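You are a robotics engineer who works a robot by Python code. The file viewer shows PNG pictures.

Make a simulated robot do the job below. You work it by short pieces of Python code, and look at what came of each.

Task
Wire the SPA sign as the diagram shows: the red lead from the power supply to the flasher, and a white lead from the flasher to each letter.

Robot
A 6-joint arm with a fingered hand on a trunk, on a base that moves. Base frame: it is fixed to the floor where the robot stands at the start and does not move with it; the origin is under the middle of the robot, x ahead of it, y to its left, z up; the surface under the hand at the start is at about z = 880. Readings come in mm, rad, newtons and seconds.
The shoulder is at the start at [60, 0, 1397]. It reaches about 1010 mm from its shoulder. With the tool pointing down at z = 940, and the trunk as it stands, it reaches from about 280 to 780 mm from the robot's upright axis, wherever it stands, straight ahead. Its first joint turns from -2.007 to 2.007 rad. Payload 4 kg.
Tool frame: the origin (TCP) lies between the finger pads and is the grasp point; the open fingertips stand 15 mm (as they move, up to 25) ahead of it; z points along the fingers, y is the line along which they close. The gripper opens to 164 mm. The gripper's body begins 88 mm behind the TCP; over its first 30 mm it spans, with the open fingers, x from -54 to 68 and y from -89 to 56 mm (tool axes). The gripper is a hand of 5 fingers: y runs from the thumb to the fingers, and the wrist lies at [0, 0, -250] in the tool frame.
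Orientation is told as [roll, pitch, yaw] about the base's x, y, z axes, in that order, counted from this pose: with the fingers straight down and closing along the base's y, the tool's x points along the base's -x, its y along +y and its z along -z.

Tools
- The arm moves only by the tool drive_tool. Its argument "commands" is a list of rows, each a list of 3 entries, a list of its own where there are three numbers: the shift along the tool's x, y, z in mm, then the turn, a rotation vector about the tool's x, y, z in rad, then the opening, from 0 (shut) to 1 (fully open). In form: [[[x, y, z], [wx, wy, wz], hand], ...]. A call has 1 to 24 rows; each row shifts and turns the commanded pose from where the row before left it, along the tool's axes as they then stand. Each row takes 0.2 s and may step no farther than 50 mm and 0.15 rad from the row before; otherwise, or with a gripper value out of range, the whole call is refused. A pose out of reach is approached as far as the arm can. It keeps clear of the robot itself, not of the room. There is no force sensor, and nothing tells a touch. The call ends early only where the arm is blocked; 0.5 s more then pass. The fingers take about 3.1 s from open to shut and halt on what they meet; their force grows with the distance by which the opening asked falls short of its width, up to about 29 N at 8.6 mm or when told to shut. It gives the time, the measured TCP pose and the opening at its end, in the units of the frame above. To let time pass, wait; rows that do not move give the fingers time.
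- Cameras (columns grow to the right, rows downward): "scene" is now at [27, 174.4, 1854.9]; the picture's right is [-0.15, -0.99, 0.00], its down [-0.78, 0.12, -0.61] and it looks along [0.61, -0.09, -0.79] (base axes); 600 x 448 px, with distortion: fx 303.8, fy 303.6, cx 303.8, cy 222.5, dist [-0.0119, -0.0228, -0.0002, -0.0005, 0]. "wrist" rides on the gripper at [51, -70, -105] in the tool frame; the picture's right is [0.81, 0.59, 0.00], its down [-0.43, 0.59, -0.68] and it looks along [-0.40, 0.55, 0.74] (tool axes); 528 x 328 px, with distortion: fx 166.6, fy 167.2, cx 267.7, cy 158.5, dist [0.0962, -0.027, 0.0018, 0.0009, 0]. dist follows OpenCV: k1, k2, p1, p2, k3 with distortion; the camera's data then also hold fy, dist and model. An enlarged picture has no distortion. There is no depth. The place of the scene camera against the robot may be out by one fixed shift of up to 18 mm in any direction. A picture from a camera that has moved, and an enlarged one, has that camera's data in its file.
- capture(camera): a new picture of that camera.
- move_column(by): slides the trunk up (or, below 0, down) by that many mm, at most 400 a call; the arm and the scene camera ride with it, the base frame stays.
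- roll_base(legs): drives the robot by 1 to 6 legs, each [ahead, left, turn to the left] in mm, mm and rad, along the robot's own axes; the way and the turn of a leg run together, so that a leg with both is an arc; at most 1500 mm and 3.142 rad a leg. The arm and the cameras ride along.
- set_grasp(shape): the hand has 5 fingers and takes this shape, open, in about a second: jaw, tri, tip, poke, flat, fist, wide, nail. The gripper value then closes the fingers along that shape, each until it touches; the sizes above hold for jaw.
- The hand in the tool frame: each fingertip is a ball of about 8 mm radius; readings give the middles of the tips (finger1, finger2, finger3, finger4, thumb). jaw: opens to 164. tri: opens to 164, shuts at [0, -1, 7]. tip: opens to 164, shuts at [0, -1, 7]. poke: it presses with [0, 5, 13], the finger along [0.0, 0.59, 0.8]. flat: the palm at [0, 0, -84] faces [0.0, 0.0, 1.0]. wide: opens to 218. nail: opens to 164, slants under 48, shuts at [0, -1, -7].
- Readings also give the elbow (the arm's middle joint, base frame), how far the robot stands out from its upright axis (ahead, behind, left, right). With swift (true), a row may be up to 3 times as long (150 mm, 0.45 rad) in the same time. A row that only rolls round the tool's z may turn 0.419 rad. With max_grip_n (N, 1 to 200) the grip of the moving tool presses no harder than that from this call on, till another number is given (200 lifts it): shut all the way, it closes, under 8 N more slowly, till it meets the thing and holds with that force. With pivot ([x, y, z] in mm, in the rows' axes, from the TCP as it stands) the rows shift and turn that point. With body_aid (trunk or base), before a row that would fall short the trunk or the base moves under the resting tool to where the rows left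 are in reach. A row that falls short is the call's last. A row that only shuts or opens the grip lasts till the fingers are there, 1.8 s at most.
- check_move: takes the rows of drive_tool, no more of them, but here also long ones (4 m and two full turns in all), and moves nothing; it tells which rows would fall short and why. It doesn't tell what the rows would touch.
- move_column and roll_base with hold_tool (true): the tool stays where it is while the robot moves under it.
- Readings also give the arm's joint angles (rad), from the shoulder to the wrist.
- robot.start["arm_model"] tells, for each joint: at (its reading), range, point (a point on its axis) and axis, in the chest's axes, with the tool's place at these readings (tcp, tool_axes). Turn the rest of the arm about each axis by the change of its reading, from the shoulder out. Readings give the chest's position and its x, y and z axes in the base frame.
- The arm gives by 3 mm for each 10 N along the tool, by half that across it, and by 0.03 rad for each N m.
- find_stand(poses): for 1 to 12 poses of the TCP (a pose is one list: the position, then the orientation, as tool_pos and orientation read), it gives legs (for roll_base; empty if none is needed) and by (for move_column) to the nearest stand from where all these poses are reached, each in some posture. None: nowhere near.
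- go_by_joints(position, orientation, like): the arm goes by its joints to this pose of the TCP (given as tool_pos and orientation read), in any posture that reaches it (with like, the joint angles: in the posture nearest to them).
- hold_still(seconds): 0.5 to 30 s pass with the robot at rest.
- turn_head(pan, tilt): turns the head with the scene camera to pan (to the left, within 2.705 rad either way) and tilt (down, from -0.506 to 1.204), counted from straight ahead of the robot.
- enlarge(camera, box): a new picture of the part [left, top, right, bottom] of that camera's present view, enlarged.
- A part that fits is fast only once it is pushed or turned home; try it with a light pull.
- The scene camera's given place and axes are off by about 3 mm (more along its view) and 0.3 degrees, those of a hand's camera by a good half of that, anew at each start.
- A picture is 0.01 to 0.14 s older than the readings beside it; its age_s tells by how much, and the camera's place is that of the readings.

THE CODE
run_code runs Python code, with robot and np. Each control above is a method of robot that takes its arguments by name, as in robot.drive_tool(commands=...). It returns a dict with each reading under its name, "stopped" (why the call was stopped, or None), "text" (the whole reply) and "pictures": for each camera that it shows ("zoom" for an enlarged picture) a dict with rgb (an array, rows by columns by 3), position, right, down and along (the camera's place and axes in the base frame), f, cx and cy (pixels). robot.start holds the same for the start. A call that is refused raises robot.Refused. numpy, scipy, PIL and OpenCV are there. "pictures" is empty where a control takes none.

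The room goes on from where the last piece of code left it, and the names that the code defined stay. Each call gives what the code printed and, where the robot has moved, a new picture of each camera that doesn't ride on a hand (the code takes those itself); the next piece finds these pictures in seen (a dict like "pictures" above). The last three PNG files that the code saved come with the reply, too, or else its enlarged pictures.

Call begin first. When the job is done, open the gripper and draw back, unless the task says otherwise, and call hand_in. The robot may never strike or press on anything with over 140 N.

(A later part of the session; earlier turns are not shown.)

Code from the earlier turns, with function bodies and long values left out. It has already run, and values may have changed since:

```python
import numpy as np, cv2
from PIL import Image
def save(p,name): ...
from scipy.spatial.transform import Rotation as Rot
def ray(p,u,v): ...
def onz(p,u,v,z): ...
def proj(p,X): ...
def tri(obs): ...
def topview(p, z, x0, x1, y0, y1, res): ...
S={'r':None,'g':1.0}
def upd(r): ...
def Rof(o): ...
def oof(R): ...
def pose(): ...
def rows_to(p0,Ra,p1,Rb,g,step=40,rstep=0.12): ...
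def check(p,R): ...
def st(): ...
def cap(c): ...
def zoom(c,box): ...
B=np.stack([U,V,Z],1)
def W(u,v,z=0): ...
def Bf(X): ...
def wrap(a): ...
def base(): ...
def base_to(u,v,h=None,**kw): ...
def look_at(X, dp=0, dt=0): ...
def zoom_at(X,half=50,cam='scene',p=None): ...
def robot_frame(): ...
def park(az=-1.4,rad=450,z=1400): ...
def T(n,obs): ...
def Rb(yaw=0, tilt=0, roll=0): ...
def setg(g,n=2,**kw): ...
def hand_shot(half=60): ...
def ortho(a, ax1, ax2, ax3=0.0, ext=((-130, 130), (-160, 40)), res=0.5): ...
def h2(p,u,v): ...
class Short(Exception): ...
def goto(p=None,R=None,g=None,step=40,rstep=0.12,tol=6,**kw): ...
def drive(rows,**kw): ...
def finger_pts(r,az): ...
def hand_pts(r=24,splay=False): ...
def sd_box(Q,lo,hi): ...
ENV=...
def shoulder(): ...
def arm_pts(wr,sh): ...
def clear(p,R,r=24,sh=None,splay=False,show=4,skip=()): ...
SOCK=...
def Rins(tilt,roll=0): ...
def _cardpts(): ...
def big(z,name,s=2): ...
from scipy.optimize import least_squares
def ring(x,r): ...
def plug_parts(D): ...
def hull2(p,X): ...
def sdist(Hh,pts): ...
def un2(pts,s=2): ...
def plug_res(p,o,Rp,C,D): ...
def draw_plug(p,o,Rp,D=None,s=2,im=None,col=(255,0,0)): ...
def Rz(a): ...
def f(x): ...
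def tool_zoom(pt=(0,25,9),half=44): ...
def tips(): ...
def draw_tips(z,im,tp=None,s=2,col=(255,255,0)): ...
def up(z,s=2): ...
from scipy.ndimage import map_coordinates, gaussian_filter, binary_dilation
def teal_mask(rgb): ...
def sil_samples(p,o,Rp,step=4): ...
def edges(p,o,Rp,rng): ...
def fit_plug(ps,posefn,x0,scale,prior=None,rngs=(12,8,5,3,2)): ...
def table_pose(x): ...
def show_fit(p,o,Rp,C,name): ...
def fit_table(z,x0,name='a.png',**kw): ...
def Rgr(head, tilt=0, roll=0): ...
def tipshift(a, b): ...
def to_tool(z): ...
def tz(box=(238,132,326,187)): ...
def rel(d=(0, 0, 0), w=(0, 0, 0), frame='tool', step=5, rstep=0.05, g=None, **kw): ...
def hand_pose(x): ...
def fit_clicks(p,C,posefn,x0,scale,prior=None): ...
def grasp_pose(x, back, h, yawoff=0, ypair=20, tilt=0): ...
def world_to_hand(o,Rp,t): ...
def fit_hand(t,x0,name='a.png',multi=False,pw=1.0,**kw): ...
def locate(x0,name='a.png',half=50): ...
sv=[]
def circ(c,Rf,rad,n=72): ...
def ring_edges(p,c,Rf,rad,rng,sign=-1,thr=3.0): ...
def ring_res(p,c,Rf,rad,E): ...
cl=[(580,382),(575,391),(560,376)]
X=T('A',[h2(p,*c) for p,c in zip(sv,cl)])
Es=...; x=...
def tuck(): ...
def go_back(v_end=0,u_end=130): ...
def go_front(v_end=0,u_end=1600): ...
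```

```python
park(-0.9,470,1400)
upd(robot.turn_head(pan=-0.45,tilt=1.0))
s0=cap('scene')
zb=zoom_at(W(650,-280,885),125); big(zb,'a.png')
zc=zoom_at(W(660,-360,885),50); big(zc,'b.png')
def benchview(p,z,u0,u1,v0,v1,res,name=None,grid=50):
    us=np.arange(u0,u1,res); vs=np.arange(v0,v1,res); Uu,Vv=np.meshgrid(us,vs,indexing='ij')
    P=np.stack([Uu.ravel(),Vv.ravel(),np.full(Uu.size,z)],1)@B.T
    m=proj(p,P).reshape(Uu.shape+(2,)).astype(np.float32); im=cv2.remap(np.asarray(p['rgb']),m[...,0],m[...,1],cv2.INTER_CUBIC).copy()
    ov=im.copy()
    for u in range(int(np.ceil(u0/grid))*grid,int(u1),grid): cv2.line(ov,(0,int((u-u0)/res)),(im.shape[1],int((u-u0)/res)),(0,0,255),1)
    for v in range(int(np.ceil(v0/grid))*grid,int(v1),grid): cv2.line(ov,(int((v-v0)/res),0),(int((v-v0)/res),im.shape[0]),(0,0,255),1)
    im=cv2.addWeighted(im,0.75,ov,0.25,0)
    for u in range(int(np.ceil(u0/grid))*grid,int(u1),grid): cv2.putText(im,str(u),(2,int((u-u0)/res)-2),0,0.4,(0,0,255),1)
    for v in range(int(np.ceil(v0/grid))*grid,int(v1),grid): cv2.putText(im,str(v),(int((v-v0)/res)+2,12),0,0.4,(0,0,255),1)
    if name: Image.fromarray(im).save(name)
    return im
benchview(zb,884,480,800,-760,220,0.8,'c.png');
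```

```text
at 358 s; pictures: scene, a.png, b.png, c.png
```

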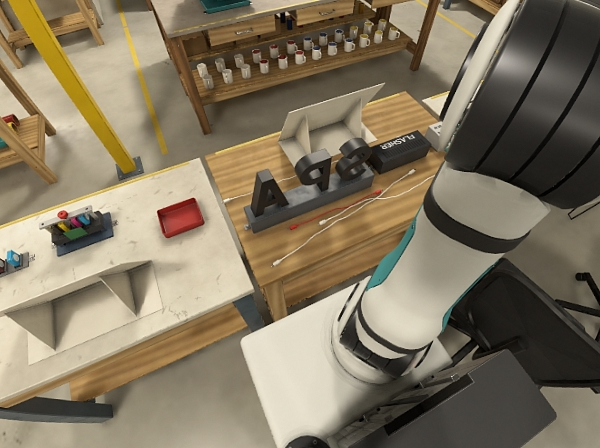

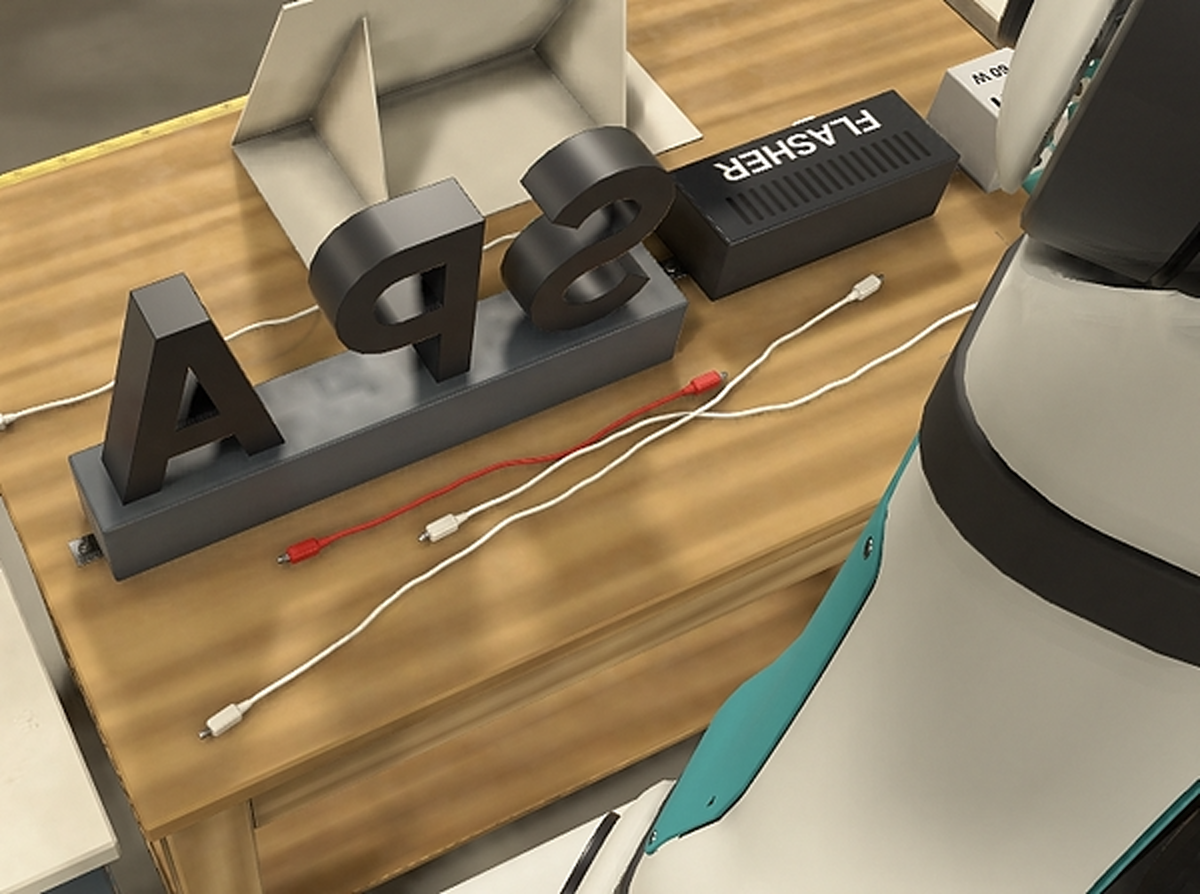

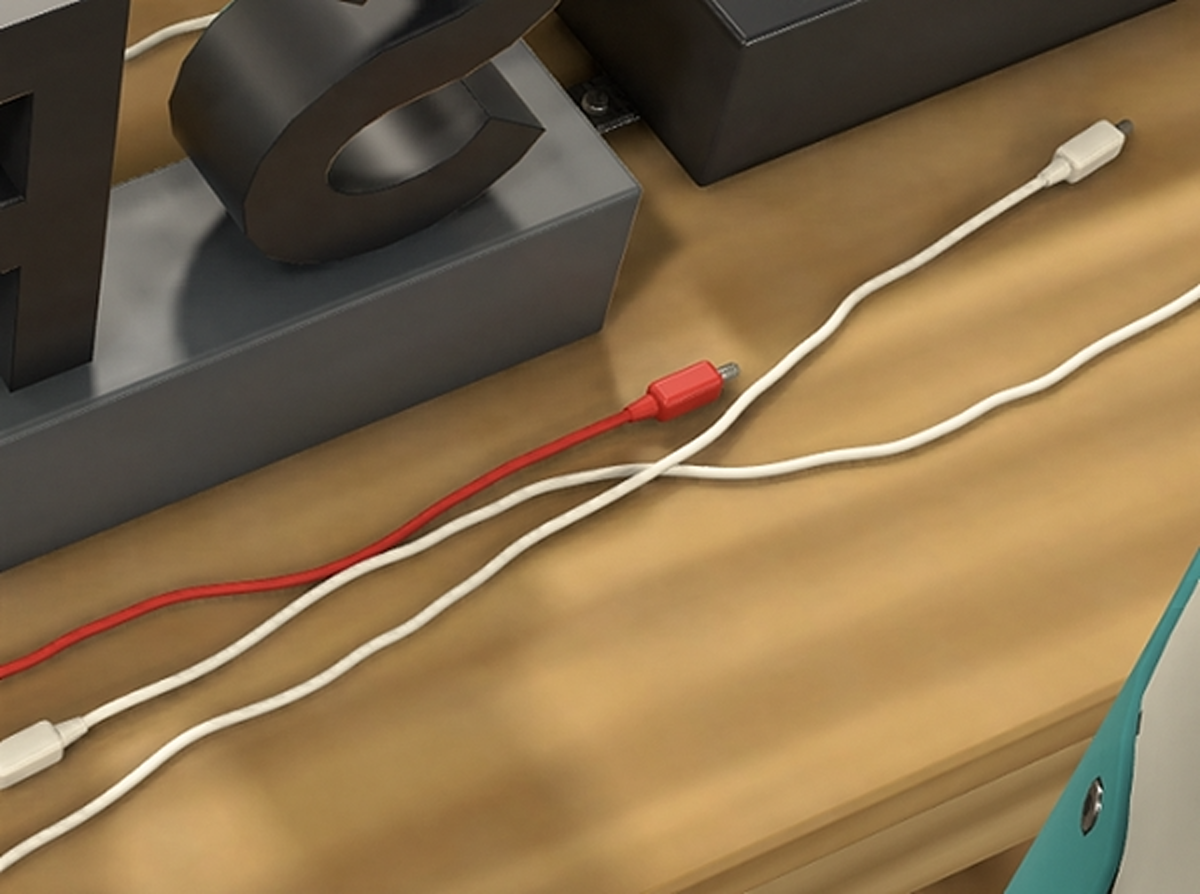

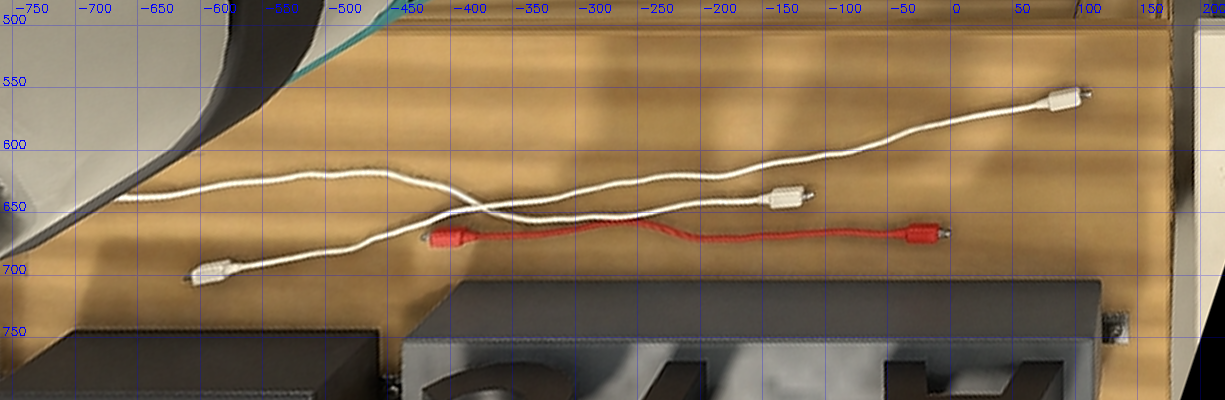

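```python
ENV['sign']=((705,-390,880),(785,127,950)); ENV['letters']=((720,-365,950),(778,115,1118))
park(-0.15,480,1380)
setg(1.0,2)
def Rhook(tilt): return B@Rot.from_euler('y',tilt).as_matrix()@B.T@Rgr(np.radians(36))
goto(W(570,-15,1200),Rhook(0)); goto(W(585,-15,965),Rhook(0),step=30); st()
w=cap('wrist'); save(w,'a.png')
xr=locate([667,-8,np.pi/2],'b.png'); z=S['lastz']
z2=zoom_at(W(705,-20,900),60,'wrist',w); big(z2,'c.png')
```

```text
{'clock': 366.4, 'tool_pos': [562.4, 158.6, 966.3], 'orientation': [0.002, 0.006, -0.641], 'gripper_width': 162.8, 'joint angles': [0.155, 0.857, 0.0, 2.04, 0.024, 0.244, -0.812], 'robot x, y, heading': [78.4, 79.7, 0.295], 'trunk travel left (down, up)': [-926.0, 64.0], 'stands out': [583.0, 320.0, 308.0, 318.0]}
plug [667.915  -1.035   1.572] 0.97 (88, 0.2453270327108784)
at 366 s; pictures: scene, a.png, b.png, c.png
```

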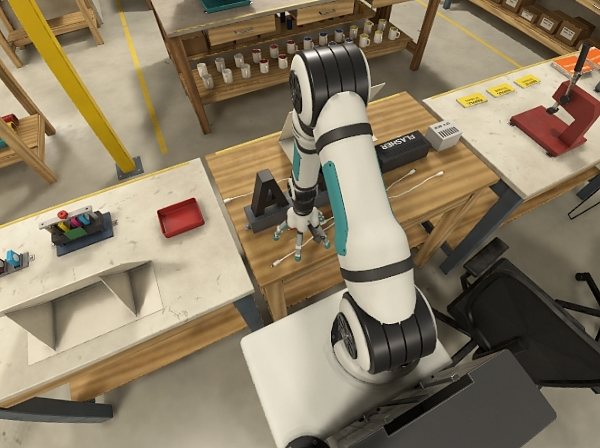

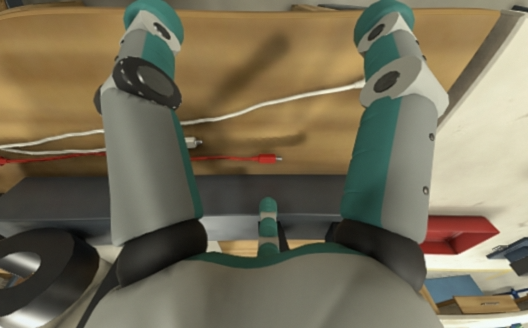

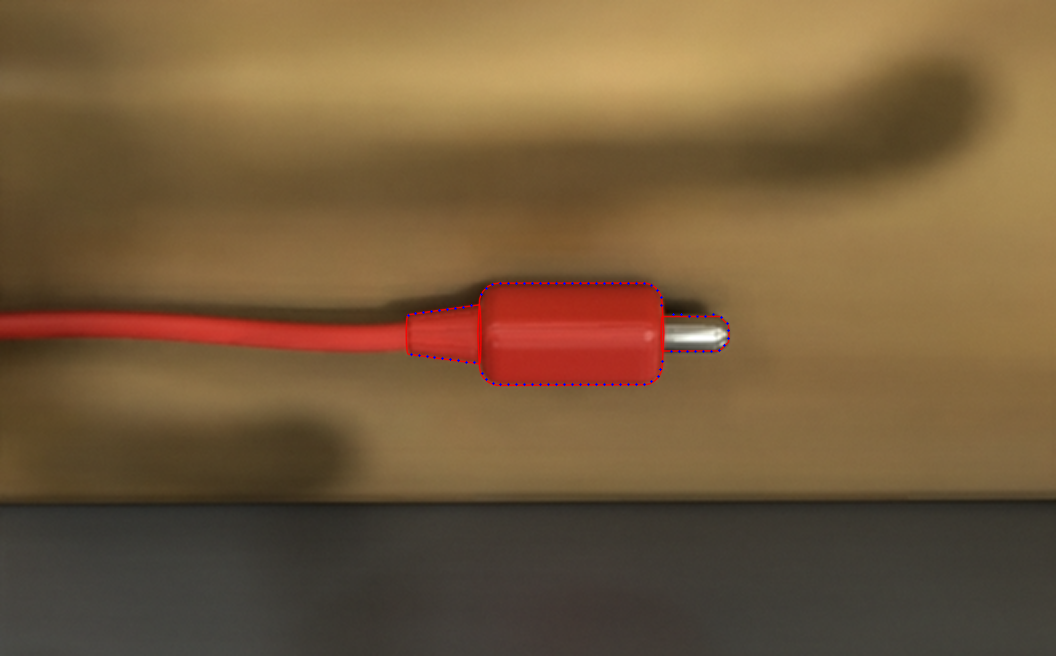

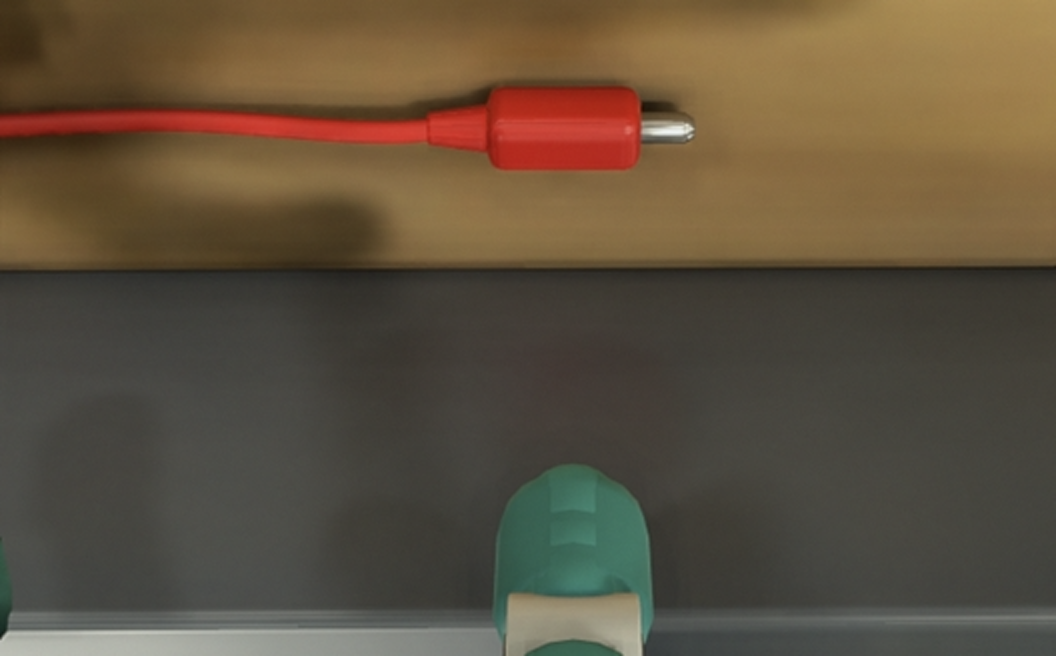

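```python
e=Bf(onz(*h2(z2,570,268),880)); print(e)
o,w_=ray(*h2(z2,570,620)); print(Bf(o+w_*(e[0]-Bf(o)[0])/Bf(w_)[0]))
f3=np.array([-52.9,72.6,7.])
def hook_pose(u,v,h,tilt=0.09):
    R=Rhook(tilt); return W(u,v,880+h)-R@f3,R
uh=min(688,e[0]-19); print(uh)
goto(*hook_pose(uh-6,-12,60),step=10); goto(*hook_pose(uh,-12,30),step=8); tips()
w=cap('wrist'); big(zoom_at(W(680,-12,900),60,'wrist',w),'a.png')
goto(*hook_pose(uh,-12,11),step=5); tips()
w=cap('wrist'); big(zoom_at(W(680,-12,900),60,'wrist',w),'b.png')
p,R=pose(); print(np.array([Bf(p+R@np.array(t)) for t in S['r']['fingertips']]))
```

```text
[710.095 -12.618 880.   ]
[710.095 -13.068 953.69 ]
688
w 162.8 tips [[84.7, -28.3, 6.1], [53.0, 72.9, 6.0], [-53.1, 72.6, 6.8], [-84.9, -28.6, 7.2], [-0.3, -90.0, 5.7]] tcp [599.3 -10.6 925.9]
w 162.8 tips [[84.7, -28.3, 6.1], [53.0, 72.9, 6.0], [-53.1, 72.6, 6.8], [-84.9, -28.6, 7.2], [-0.3, -90.0, 5.7]] tcp [598.8 -12.5 905.4]
[[526.195  39.836 905.617]
 [626.525  73.099 897.032]
 [687.849 -13.266 890.847]
 [624.382 -98.115 895.897]
 [525.671 -65.196 905.993]]
at 369 s; pictures: scene, a.png, b.png
```

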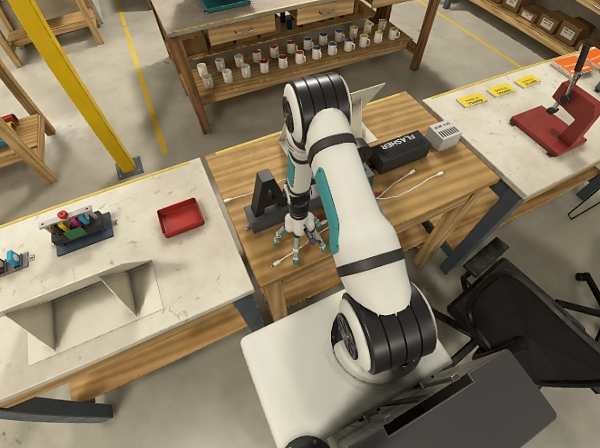

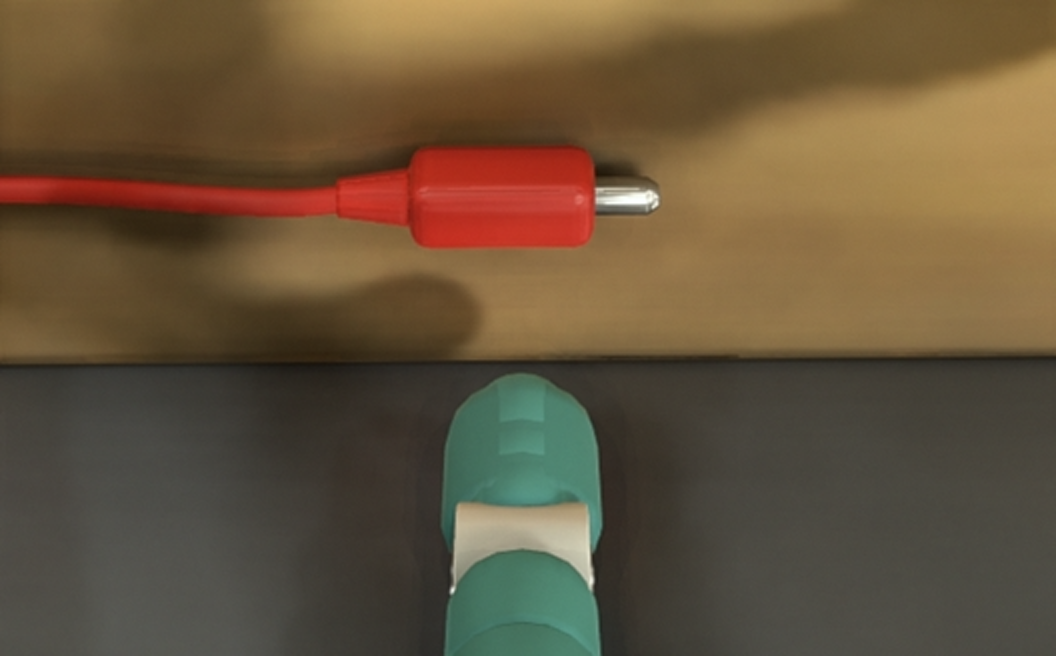

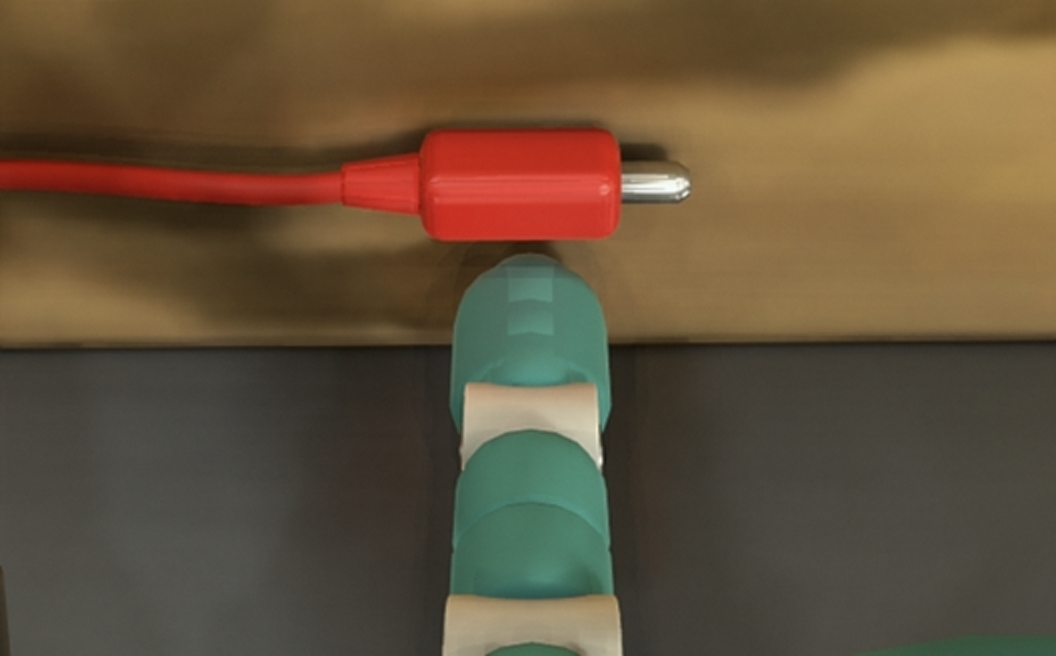

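```python
rel((-48,0,-1),frame='bench',step=5); tips()
w=cap('wrist'); big(zoom_at(W(635,-12,890),60,'wrist',w),'a.png')
rel((6,0,0),frame='bench',step=3); rel((0,0,45),frame='bench',step=10)
xr=locate([626,-4,np.pi/2+0.2],'b.png')
save(cap('wrist'),'c.png')
```

```text
w 162.8 tips [[84.7, -28.3, 6.1], [53.0, 72.9, 6.0], [-53.1, 72.6, 6.8], [-84.9, -28.6, 7.2], [-0.3, -90.0, 5.7]] tcp [550.6 -12.1 906.2]
plug [623.712  -7.548   1.868] 0.93 (96, 0.2271579857604682)
at 374 s; pictures: scene, a.png, b.png, c.png
```

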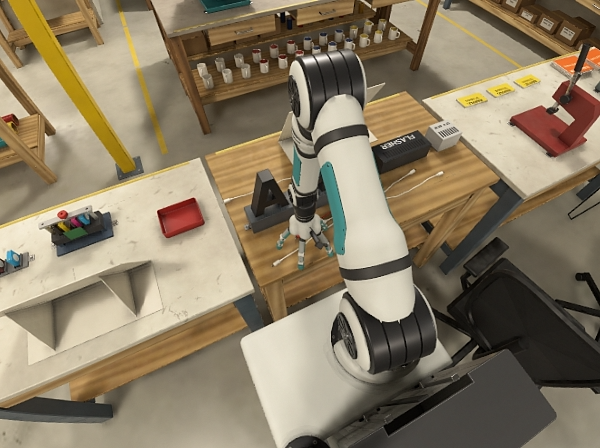

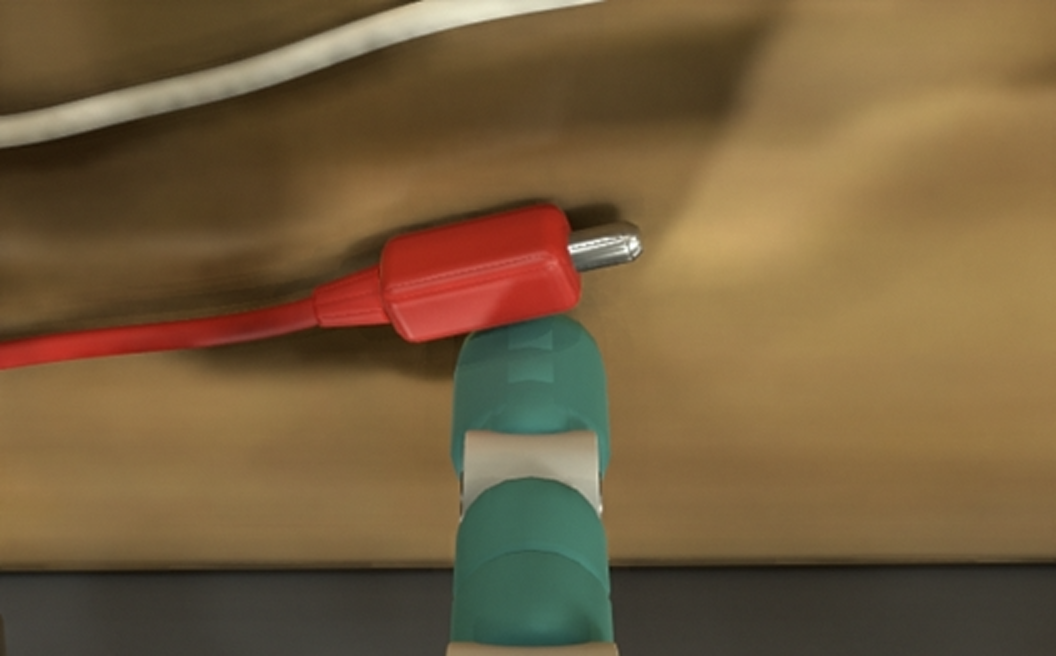

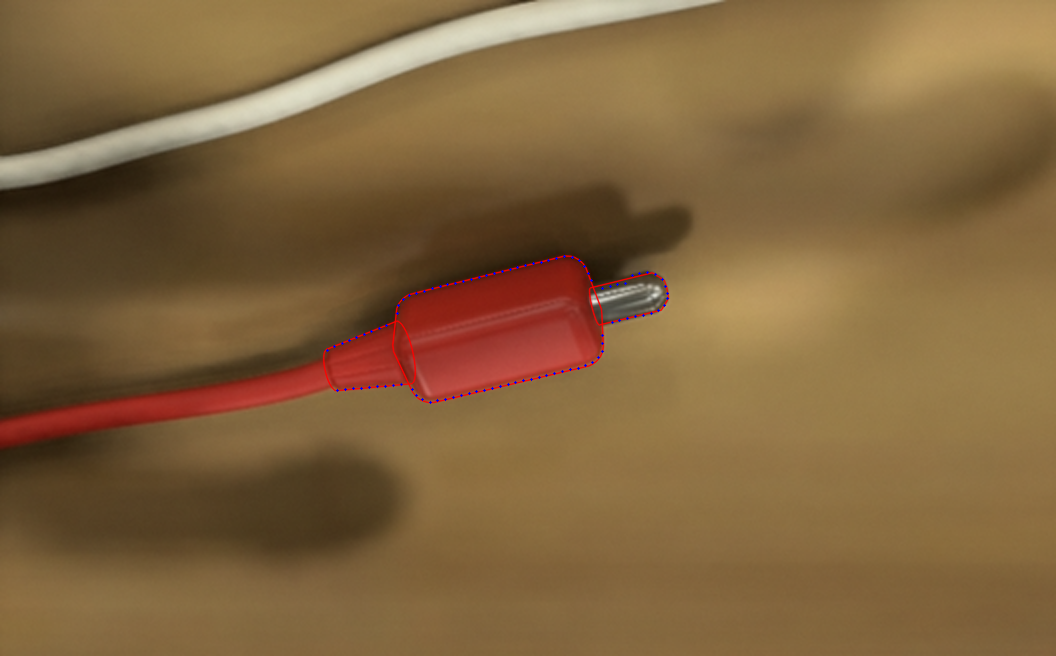

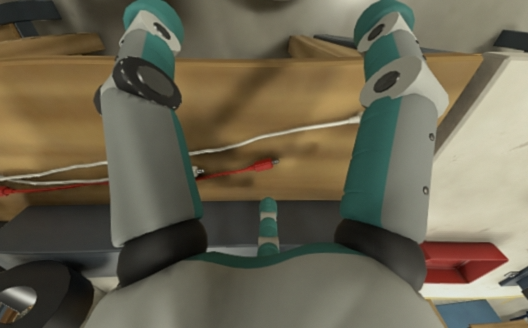

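```python
ENV['sign']=((709,-390,880),(785,127,952))
def pre_pick(x,back=22,tilt=-0.08,h=10.5,yawoff=0):
    p,R=grasp_pose(x,back,h,yawoff,tilt=tilt)
    c=clear(Bf(p),R,31,shoulder(),skip=('table','foot')); print('clear',c); assert c[0][2]>3
    setg(0.27,max_grip_n=200)
    p,R=grasp_pose(x,back,40,yawoff,tilt=tilt); goto(p,R,step=15)
    x=locate(x,None); assert S['sc']>0.45
    p,R=grasp_pose(x,back,25,yawoff,tilt=tilt); goto(p,R,step=8)
    t=tz(); xh=fit_hand(t,world_to_hand(*table_pose(x),t),None,pw=0.05)
    # put the plug on the tool's middle plane, using the known table height for depth
    xt,Cs,q=fit_plug(t['world'],table_pose,x,[1,1,.04],rngs=(8,5,3,2)); xh=world_to_hand(*table_pose(xt),t); print('rel',xh,q)
    pd,Rd=grasp_pose(xt,back,h,yawoff,tilt=tilt); pc,Rc=t['tool']
    rel(Rc.T@(pd-pc),Rot.from_matrix(Rc.T@Rd).as_rotvec(),step=5); tips()
    t=tz(); xh=fit_hand(t,world_to_hand(*table_pose(xt),t),'a.png',pw=0.05)
    return xt,xh
def close_pick(xh,g=0.14,lift=22):
    setg(g,1); tips(); t=tz(); xh=fit_hand(t,xh+[0,-2,0,0,0,0],'b.png',multi=True,pw=0.3)
    rel((0,0,lift),frame='bench',step=8); tips(); t=tz(); xh=fit_hand(t,xh,'c.png',multi=True,pw=0.3); S['ref']=t
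    return xh
setg(0.27); goto(W(625,-40,975),Rgr(xr[2],-0.08),step=15)
xr,xh=pre_pick(xr,back=20)
```

```text
clear [('sign', 'f4', 6.8), ('letters', 'f4', 20.1), ('card', 'wrist', 306.5), ('flasher', 'cam', 342.6)]
plug [622.672  -7.638   1.866] 0.77 (85, 0.2509583049477)
in hand [-1.573 44.884 26.688 -0.005 -0.075  0.013] tip [-1.53  54.258 25.981] 105 (109, 0.014223555322325974)
rel [-0.547 43.137 24.231 -0.009 -0.08   0.   ] (113, 0.29177995542360674)
w 43.5 tips [[28.1, -8.9, 6.3], [18.1, 24.2, 7.1], [-17.1, 23.7, 5.8], [-28.6, -9.0, 6.0], [-0.4, -30.1, 7.5]] tcp [634.2 -44.  900. ]
in hand [-0.477 41.909 12.326 -0.002 -0.09   0.027] tip [-0.455 51.27  11.478] 123 (127, 0.032283950153189515)
at 384 s; pictures: scene, a.png
```

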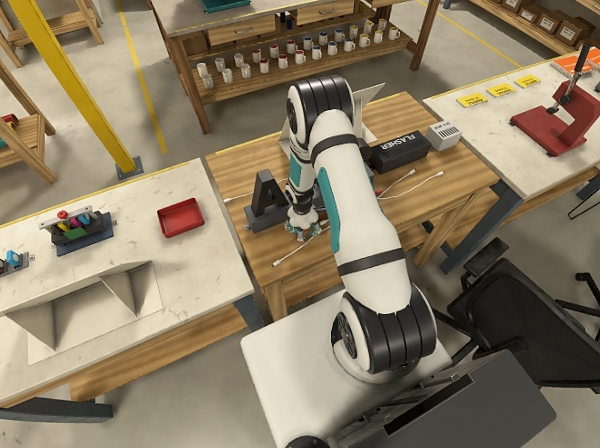

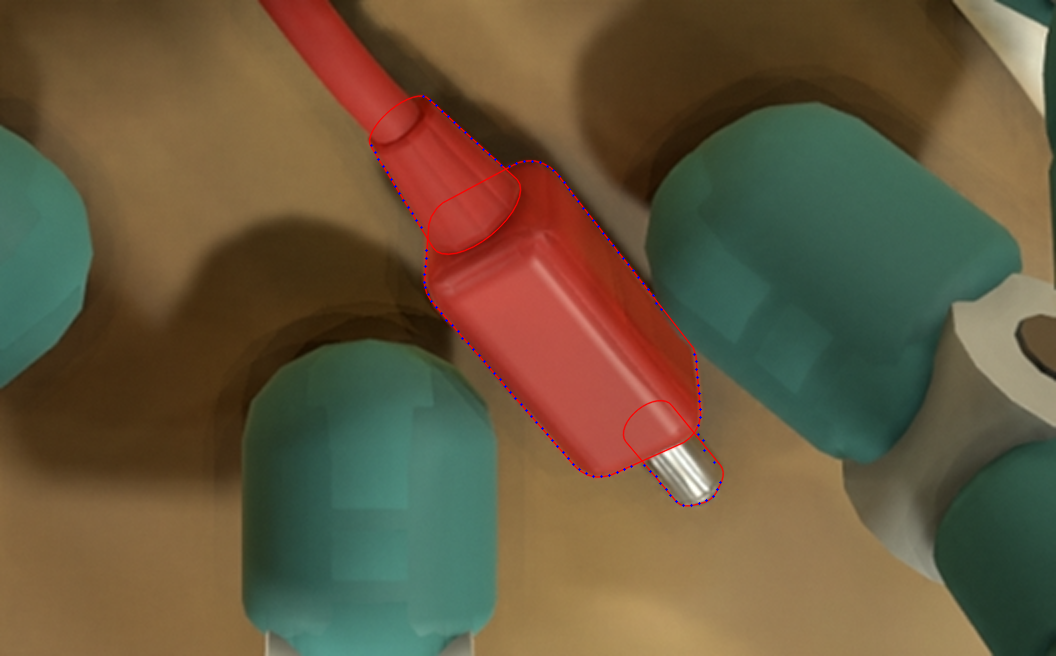

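```python
def trim(xh,target=(-0.6,42.5,10.2),n=3):
    for i in range(n):
        d=xh[:3]-np.array(target)
        if np.abs(d).max()<0.7: break
        rel(np.clip(d,-4,4),step=3); t=tz(); xh=fit_hand(t,xh-np.r_[np.clip(d,-4,4),0,0,0],None,pw=0.05)
    tips(); return xh
xh=trim(xh,(-0.6,42,10.2))
xh=close_pick(xh)
```

```text
in hand [-0.203 41.446  9.715 -0.002 -0.099  0.028] tip [-0.188 50.799  8.782] 129 (135, 0.027865689094692368)
w 43.5 tips [[28.1, -8.9, 6.3], [18.1, 24.2, 7.1], [-17.1, 23.7, 5.8], [-28.6, -9.0, 6.0], [-0.4, -30.1, 7.5]] tcp [635.5 -44.9 897.6]
w 22.8 tips [[16.6, -5.2, 5.3], [10.2, 14.5, 4.7], [-10.6, 13.8, 5.3], [-15.8, -4.5, 4.3], [0.2, -17.6, 5.8]] tcp [635.3 -44.9 897.5]
in hand [-1.19  46.46   7.075 -0.073 -0.414  0.256] tip [-0.56  55.044  3.296] 56 (71, 0.30127774447378014)
w 22.7 tips [[17.4, -5.9, 5.4], [12.0, 15.4, 6.3], [-10.9, 15.1, 6.6], [-18.3, -5.7, 7.0], [0.1, -19.9, 7.5]] tcp [635.2 -44.5 918.9]
in hand [-3.431 29.092 -4.833  0.256 -0.286  0.515] tip [-5.716 37.816 -7.484] 26 (29, 0.10897437427917292)
at 387 s; pictures: scene, b.png, c.png
```

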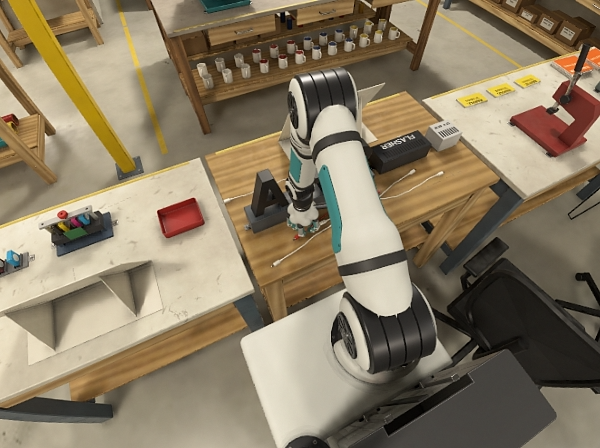

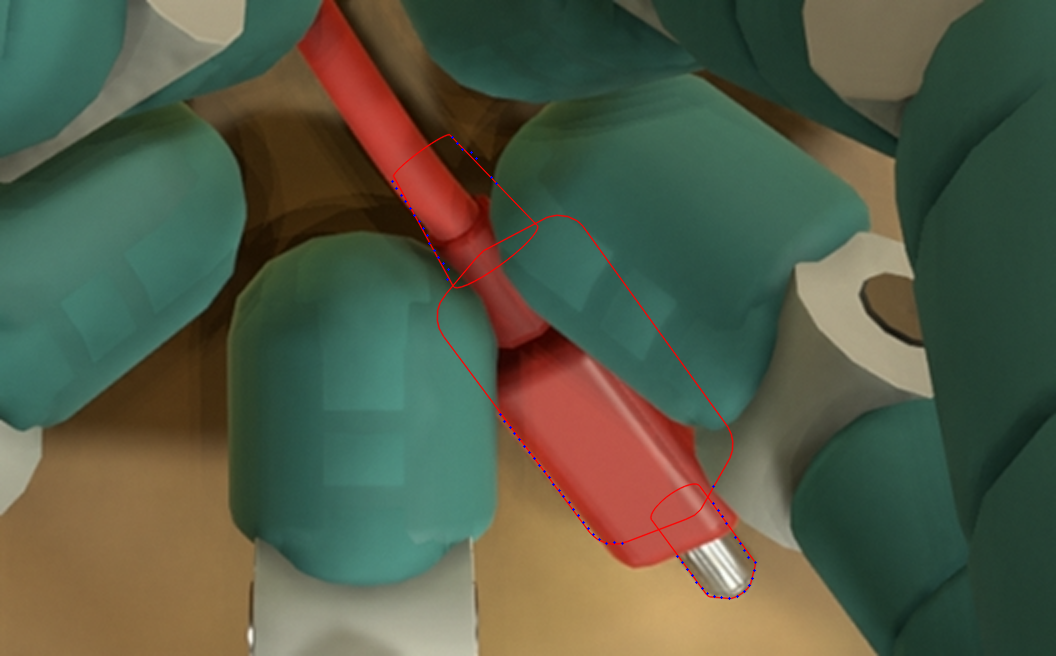

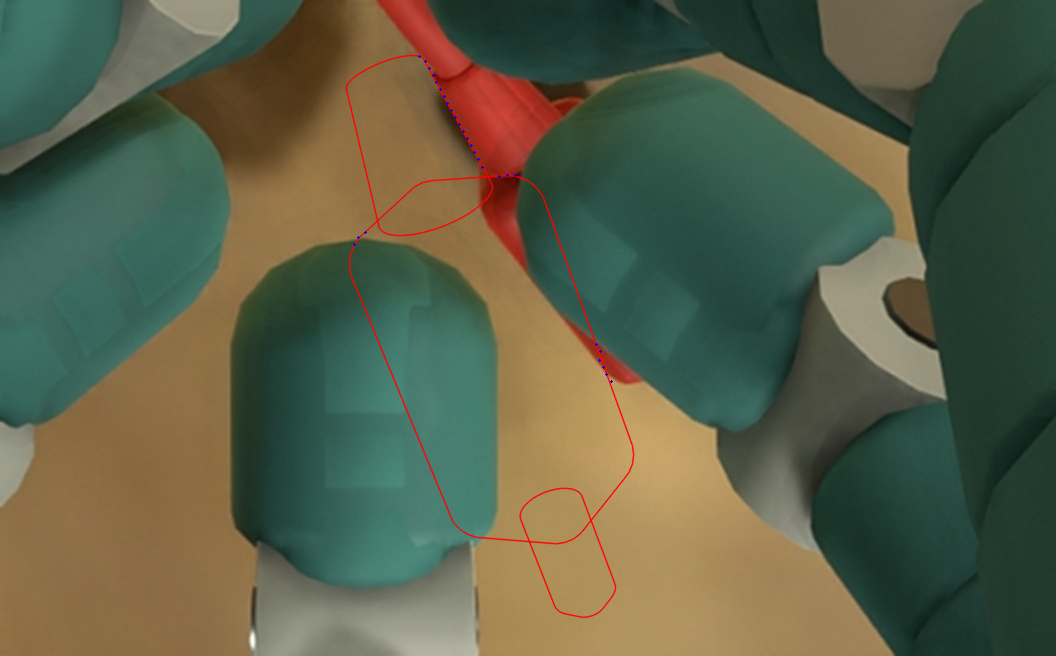

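```python
setg(0.3,1); rel((0,0,8),frame='bench')
xr=locate([620,2,1.866],None)
xr,xh=pre_pick(xr,back=18.5,h=11.5)
xh=trim(xh,(-0.6,40,11.5))
xh=close_pick(xh)
```

```text
plug [621.214   1.708   1.855] 0.83 (87, 0.25371227616779135)
clear [('sign', 'f4', 10.1), ('letters', 'f4', 22.9), ('card', 'wrist', 313.1), ('flasher', 'cam', 354.4)]
plug [620.02   -0.652   1.852] 0.76 (97, 0.2598985834429223)
in hand [-1.785 44.172 26.587 -0.001 -0.071  0.009] tip [-1.777 53.549 25.923] 108 (110, 0.031409588920950776)
rel [-0.745 42.393 24.09  -0.003 -0.073  0.   ] (115, 0.27761767066228615)
w 43.5 tips [[28.0, -9.2, 6.3], [18.1, 23.9, 7.3], [-17.6, 24.5, 7.5], [-28.1, -9.6, 6.6], [0.5, -30.5, 6.7]] tcp [632.4 -36.2 900.6]
in hand [-0.368 40.26  12.622 -0.003 -0.082  0.012] tip [-0.343 49.628 11.849] 124 (129, 0.04294311122544764)
in hand [-0.882 40.116 11.954 -0.003 -0.084  0.012] tip [-0.854 49.483 11.163] 129 (132, 0.04159724403461318)
w 43.5 tips [[28.0, -9.2, 6.3], [18.1, 23.9, 7.3], [-17.6, 24.5, 7.5], [-28.1, -9.6, 6.6], [0.5, -30.5, 6.7]] tcp [630.6 -35.9 899.9]
w 23.8 tips [[7.2, -1.9, -0.2], [11.7, 8.9, 2.9], [-11.1, 8.9, 2.7], [-6.1, -2.1, -0.6], [0.0, -11.7, 2.5]] tcp [630.6 -35.9 900. ]
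in hand [-0.939 34.854  8.643  0.001 -0.167  0.13 ] tip [-0.951 44.123  7.083] 49 (49, 0.1255977853632333)
w 24.2 tips [[18.1, -6.5, 5.9], [13.0, 15.8, 7.4], [-11.9, 16.3, 7.5], [-19.8, -6.3, 6.1], [0.0, -19.7, 6.6]] tcp [631.7 -36.  921.8]
in hand [-0.98  37.381 10.803  0.023 -0.133 -0.023] tip [-1.191 46.696  9.557] 89 (92, 0.22606929782125093)
at 395 s; pictures: scene, a.png, b.png, c.png
```

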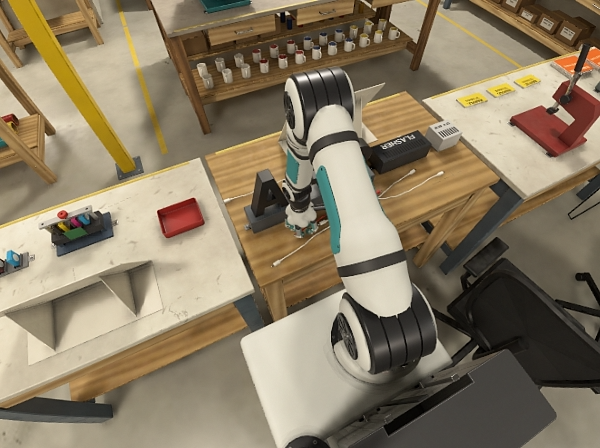

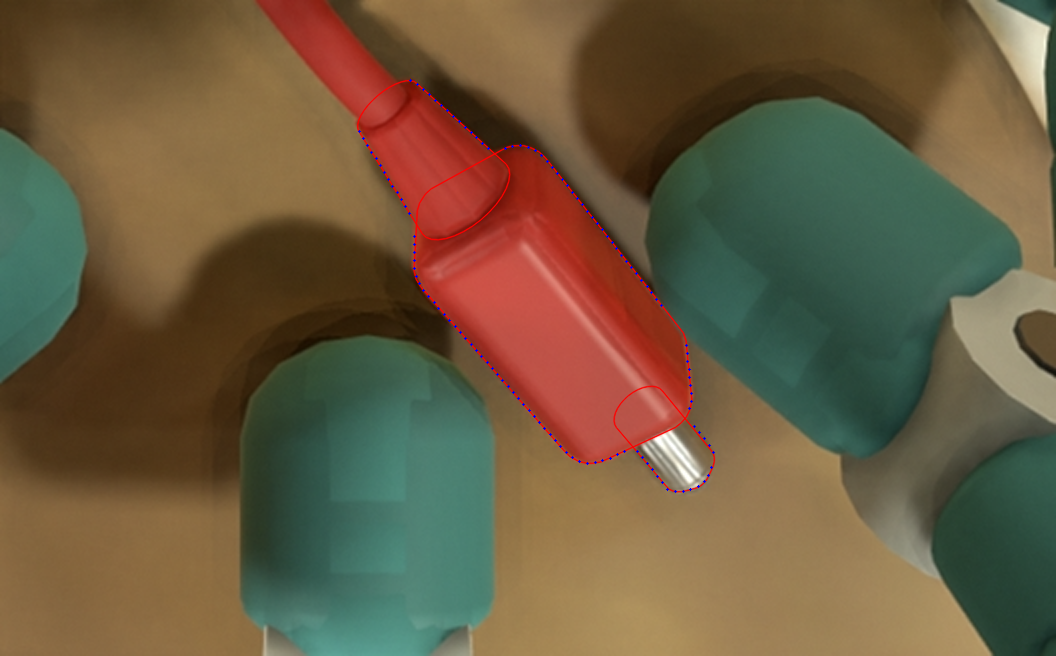

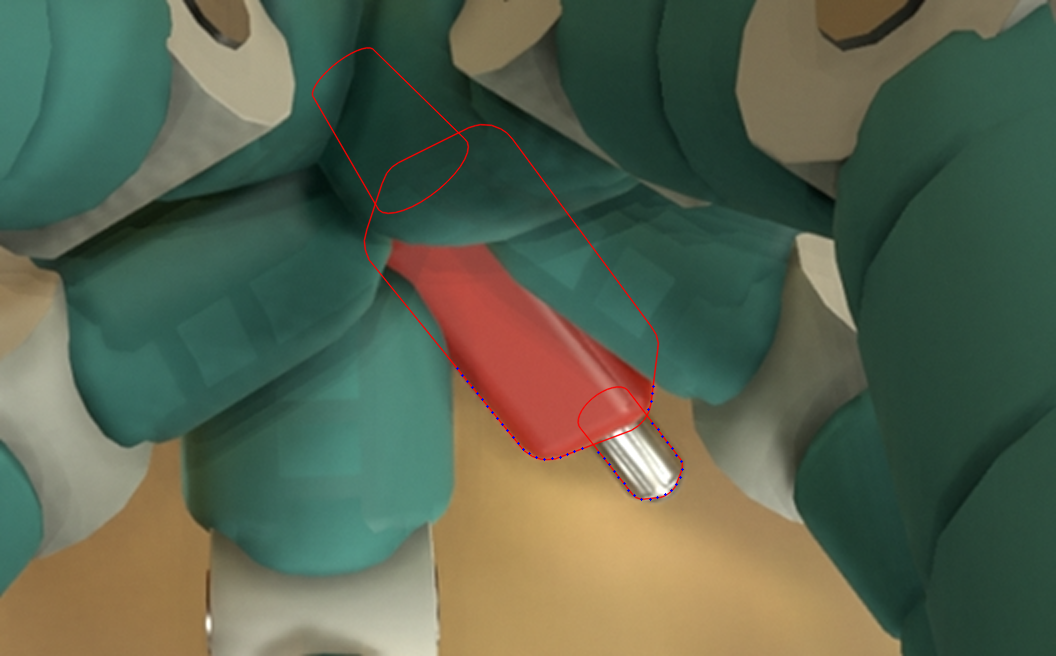

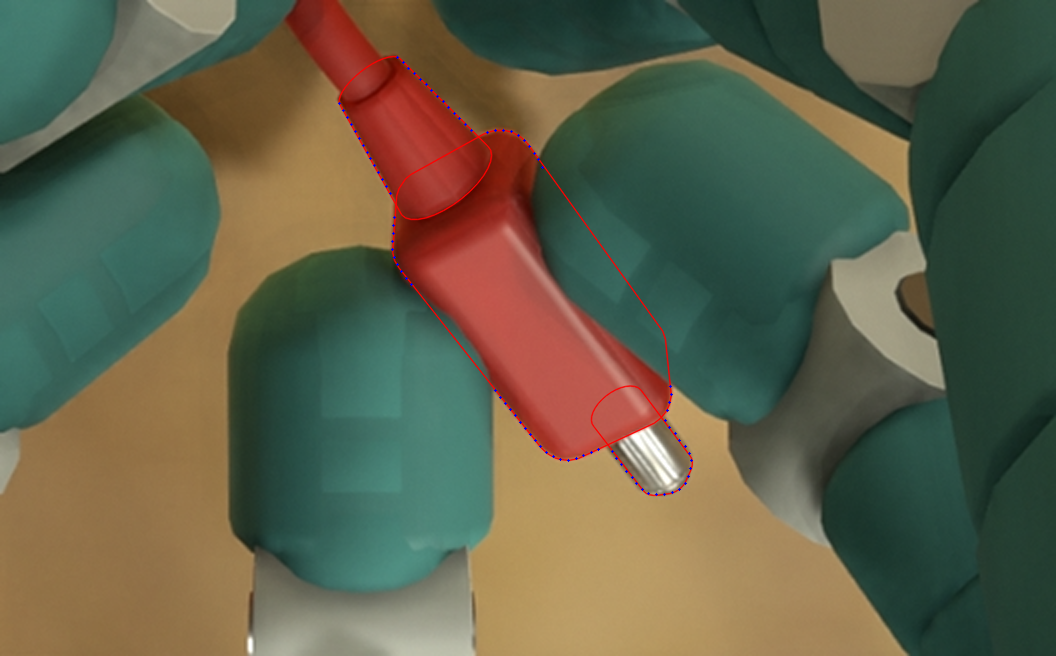

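```python
def held(name=None):
    global xh
    t=tz(); x=fit_hand(t,xh,name,pw=0.3,rngs=(6,4,2)); return x
goto(W(620,-60,1030),step=12); held()
goto(W(610,-80,1180),Rgr(np.pi/2,-0.08),step=12); held()
goto(W(610,-40,1380),step=12); xh=held('a.png'); st()
upd(robot.turn_head(pan=0.0,tilt=0.9))
big(zoom_at(W(620,-100,1130),150),'b.png')
```

```text
in hand [-0.643 37.295 10.573 -0.005 -0.134  0.026] tip [-0.599 46.611  9.319] 84 (89, 0.06757282621944982)
in hand [-1.161 37.5   10.358  0.008 -0.169 -0.021] tip [-1.232 46.766  8.775] 78 (83, 0.10545372822946826)
in hand [-0.892 37.436  9.571  0.017 -0.192  0.01 ] tip [-1.049 46.663  7.782] 81 (86, 0.24945430910113695)
{'clock': 405.3, 'tool_pos': [594.6, 143.3, 1378.4], 'orientation': [-0.074, -0.003, 0.298], 'gripper_width': 23.6, 'joint angles': [0.155, 0.073, 0.0, 1.89, -0.079, 1.164, -1.698], 'robot x, y, heading': [78.4, 79.7, 0.295], 'trunk travel left (down, up)': [-926.0, 64.0], 'stands out': [573.0, 320.0, 308.0, 318.0]}
at 407 s; pictures: scene, a.png, b.png
```

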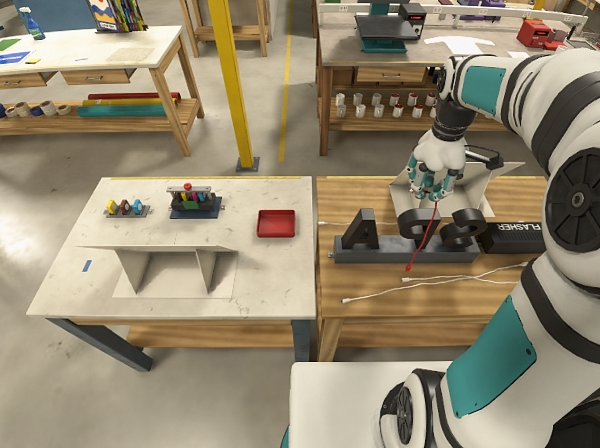

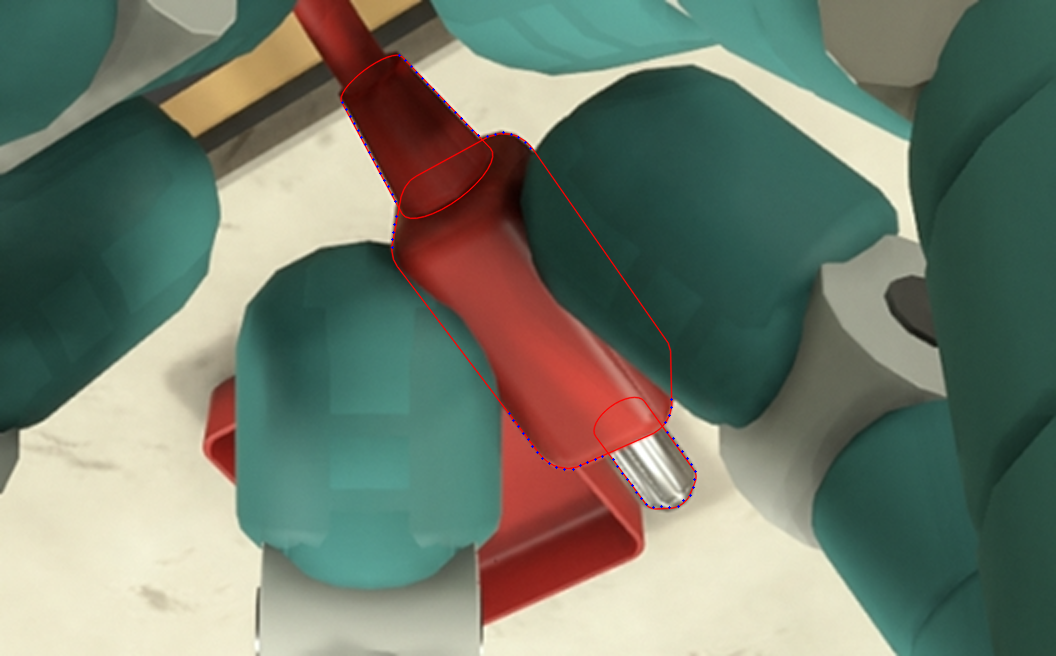

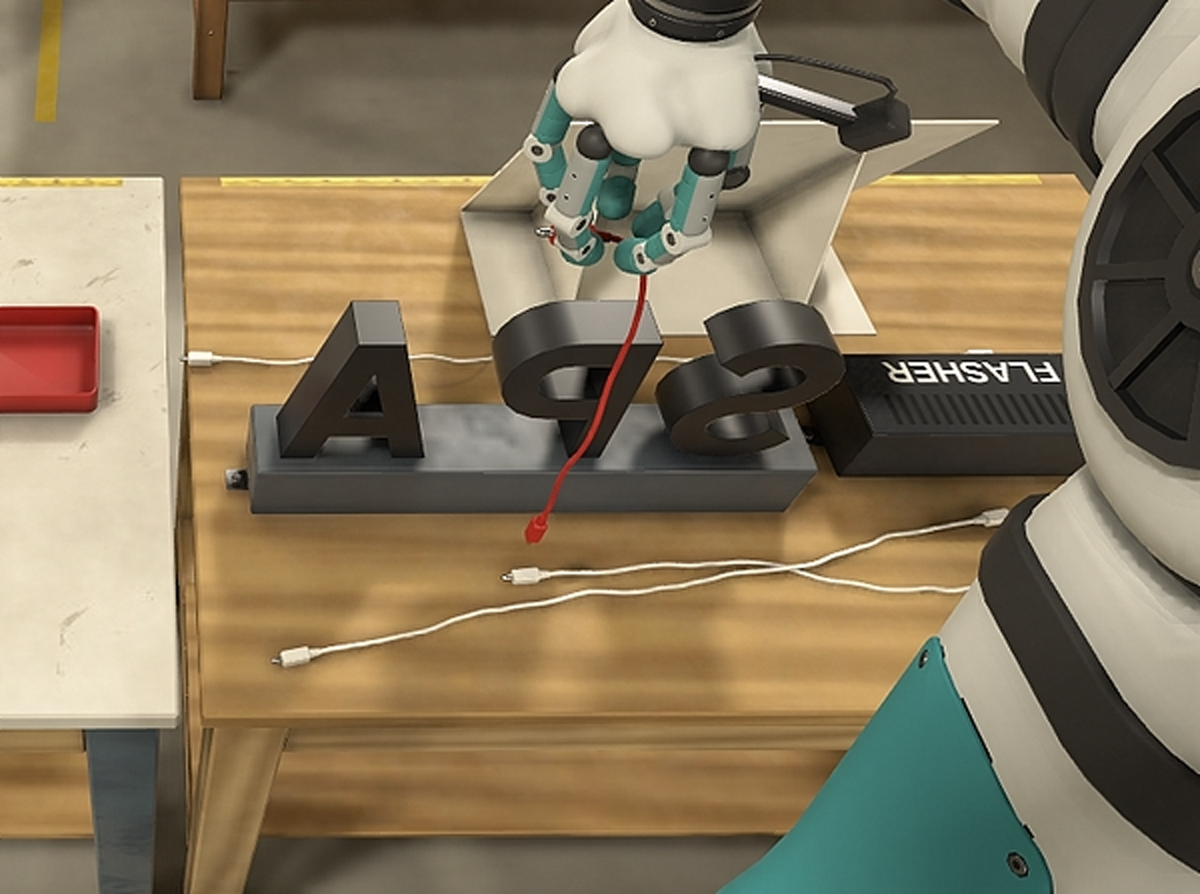

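```python
goto(W(590,-20,1420),step=12)
for k in range(2):
    rel((0,40,0),frame='bench',step=20); rel((0,-40,0),frame='bench',step=20)
rel((0,0,-30),frame='bench',step=30); rel((0,0,30),frame='bench',step=30)
upd(robot.hold_still(seconds=10)); tips(); xh=held('a.png')
```

```text
w 23.4 tips [[18.1, -6.5, 5.9], [12.5, 16.3, 7.1], [-10.7, 16.6, 6.2], [-19.8, -6.3, 6.1], [0.0, -19.7, 6.6]] tcp [ 587.9  -20.5 1421.2]
in hand [-0.739 37.388  8.888 -0.004 -0.275  0.018] tip [-0.704 46.434  6.334] 78 (89, 0.26296395911073195)
at 424 s; pictures: scene, a.png
```

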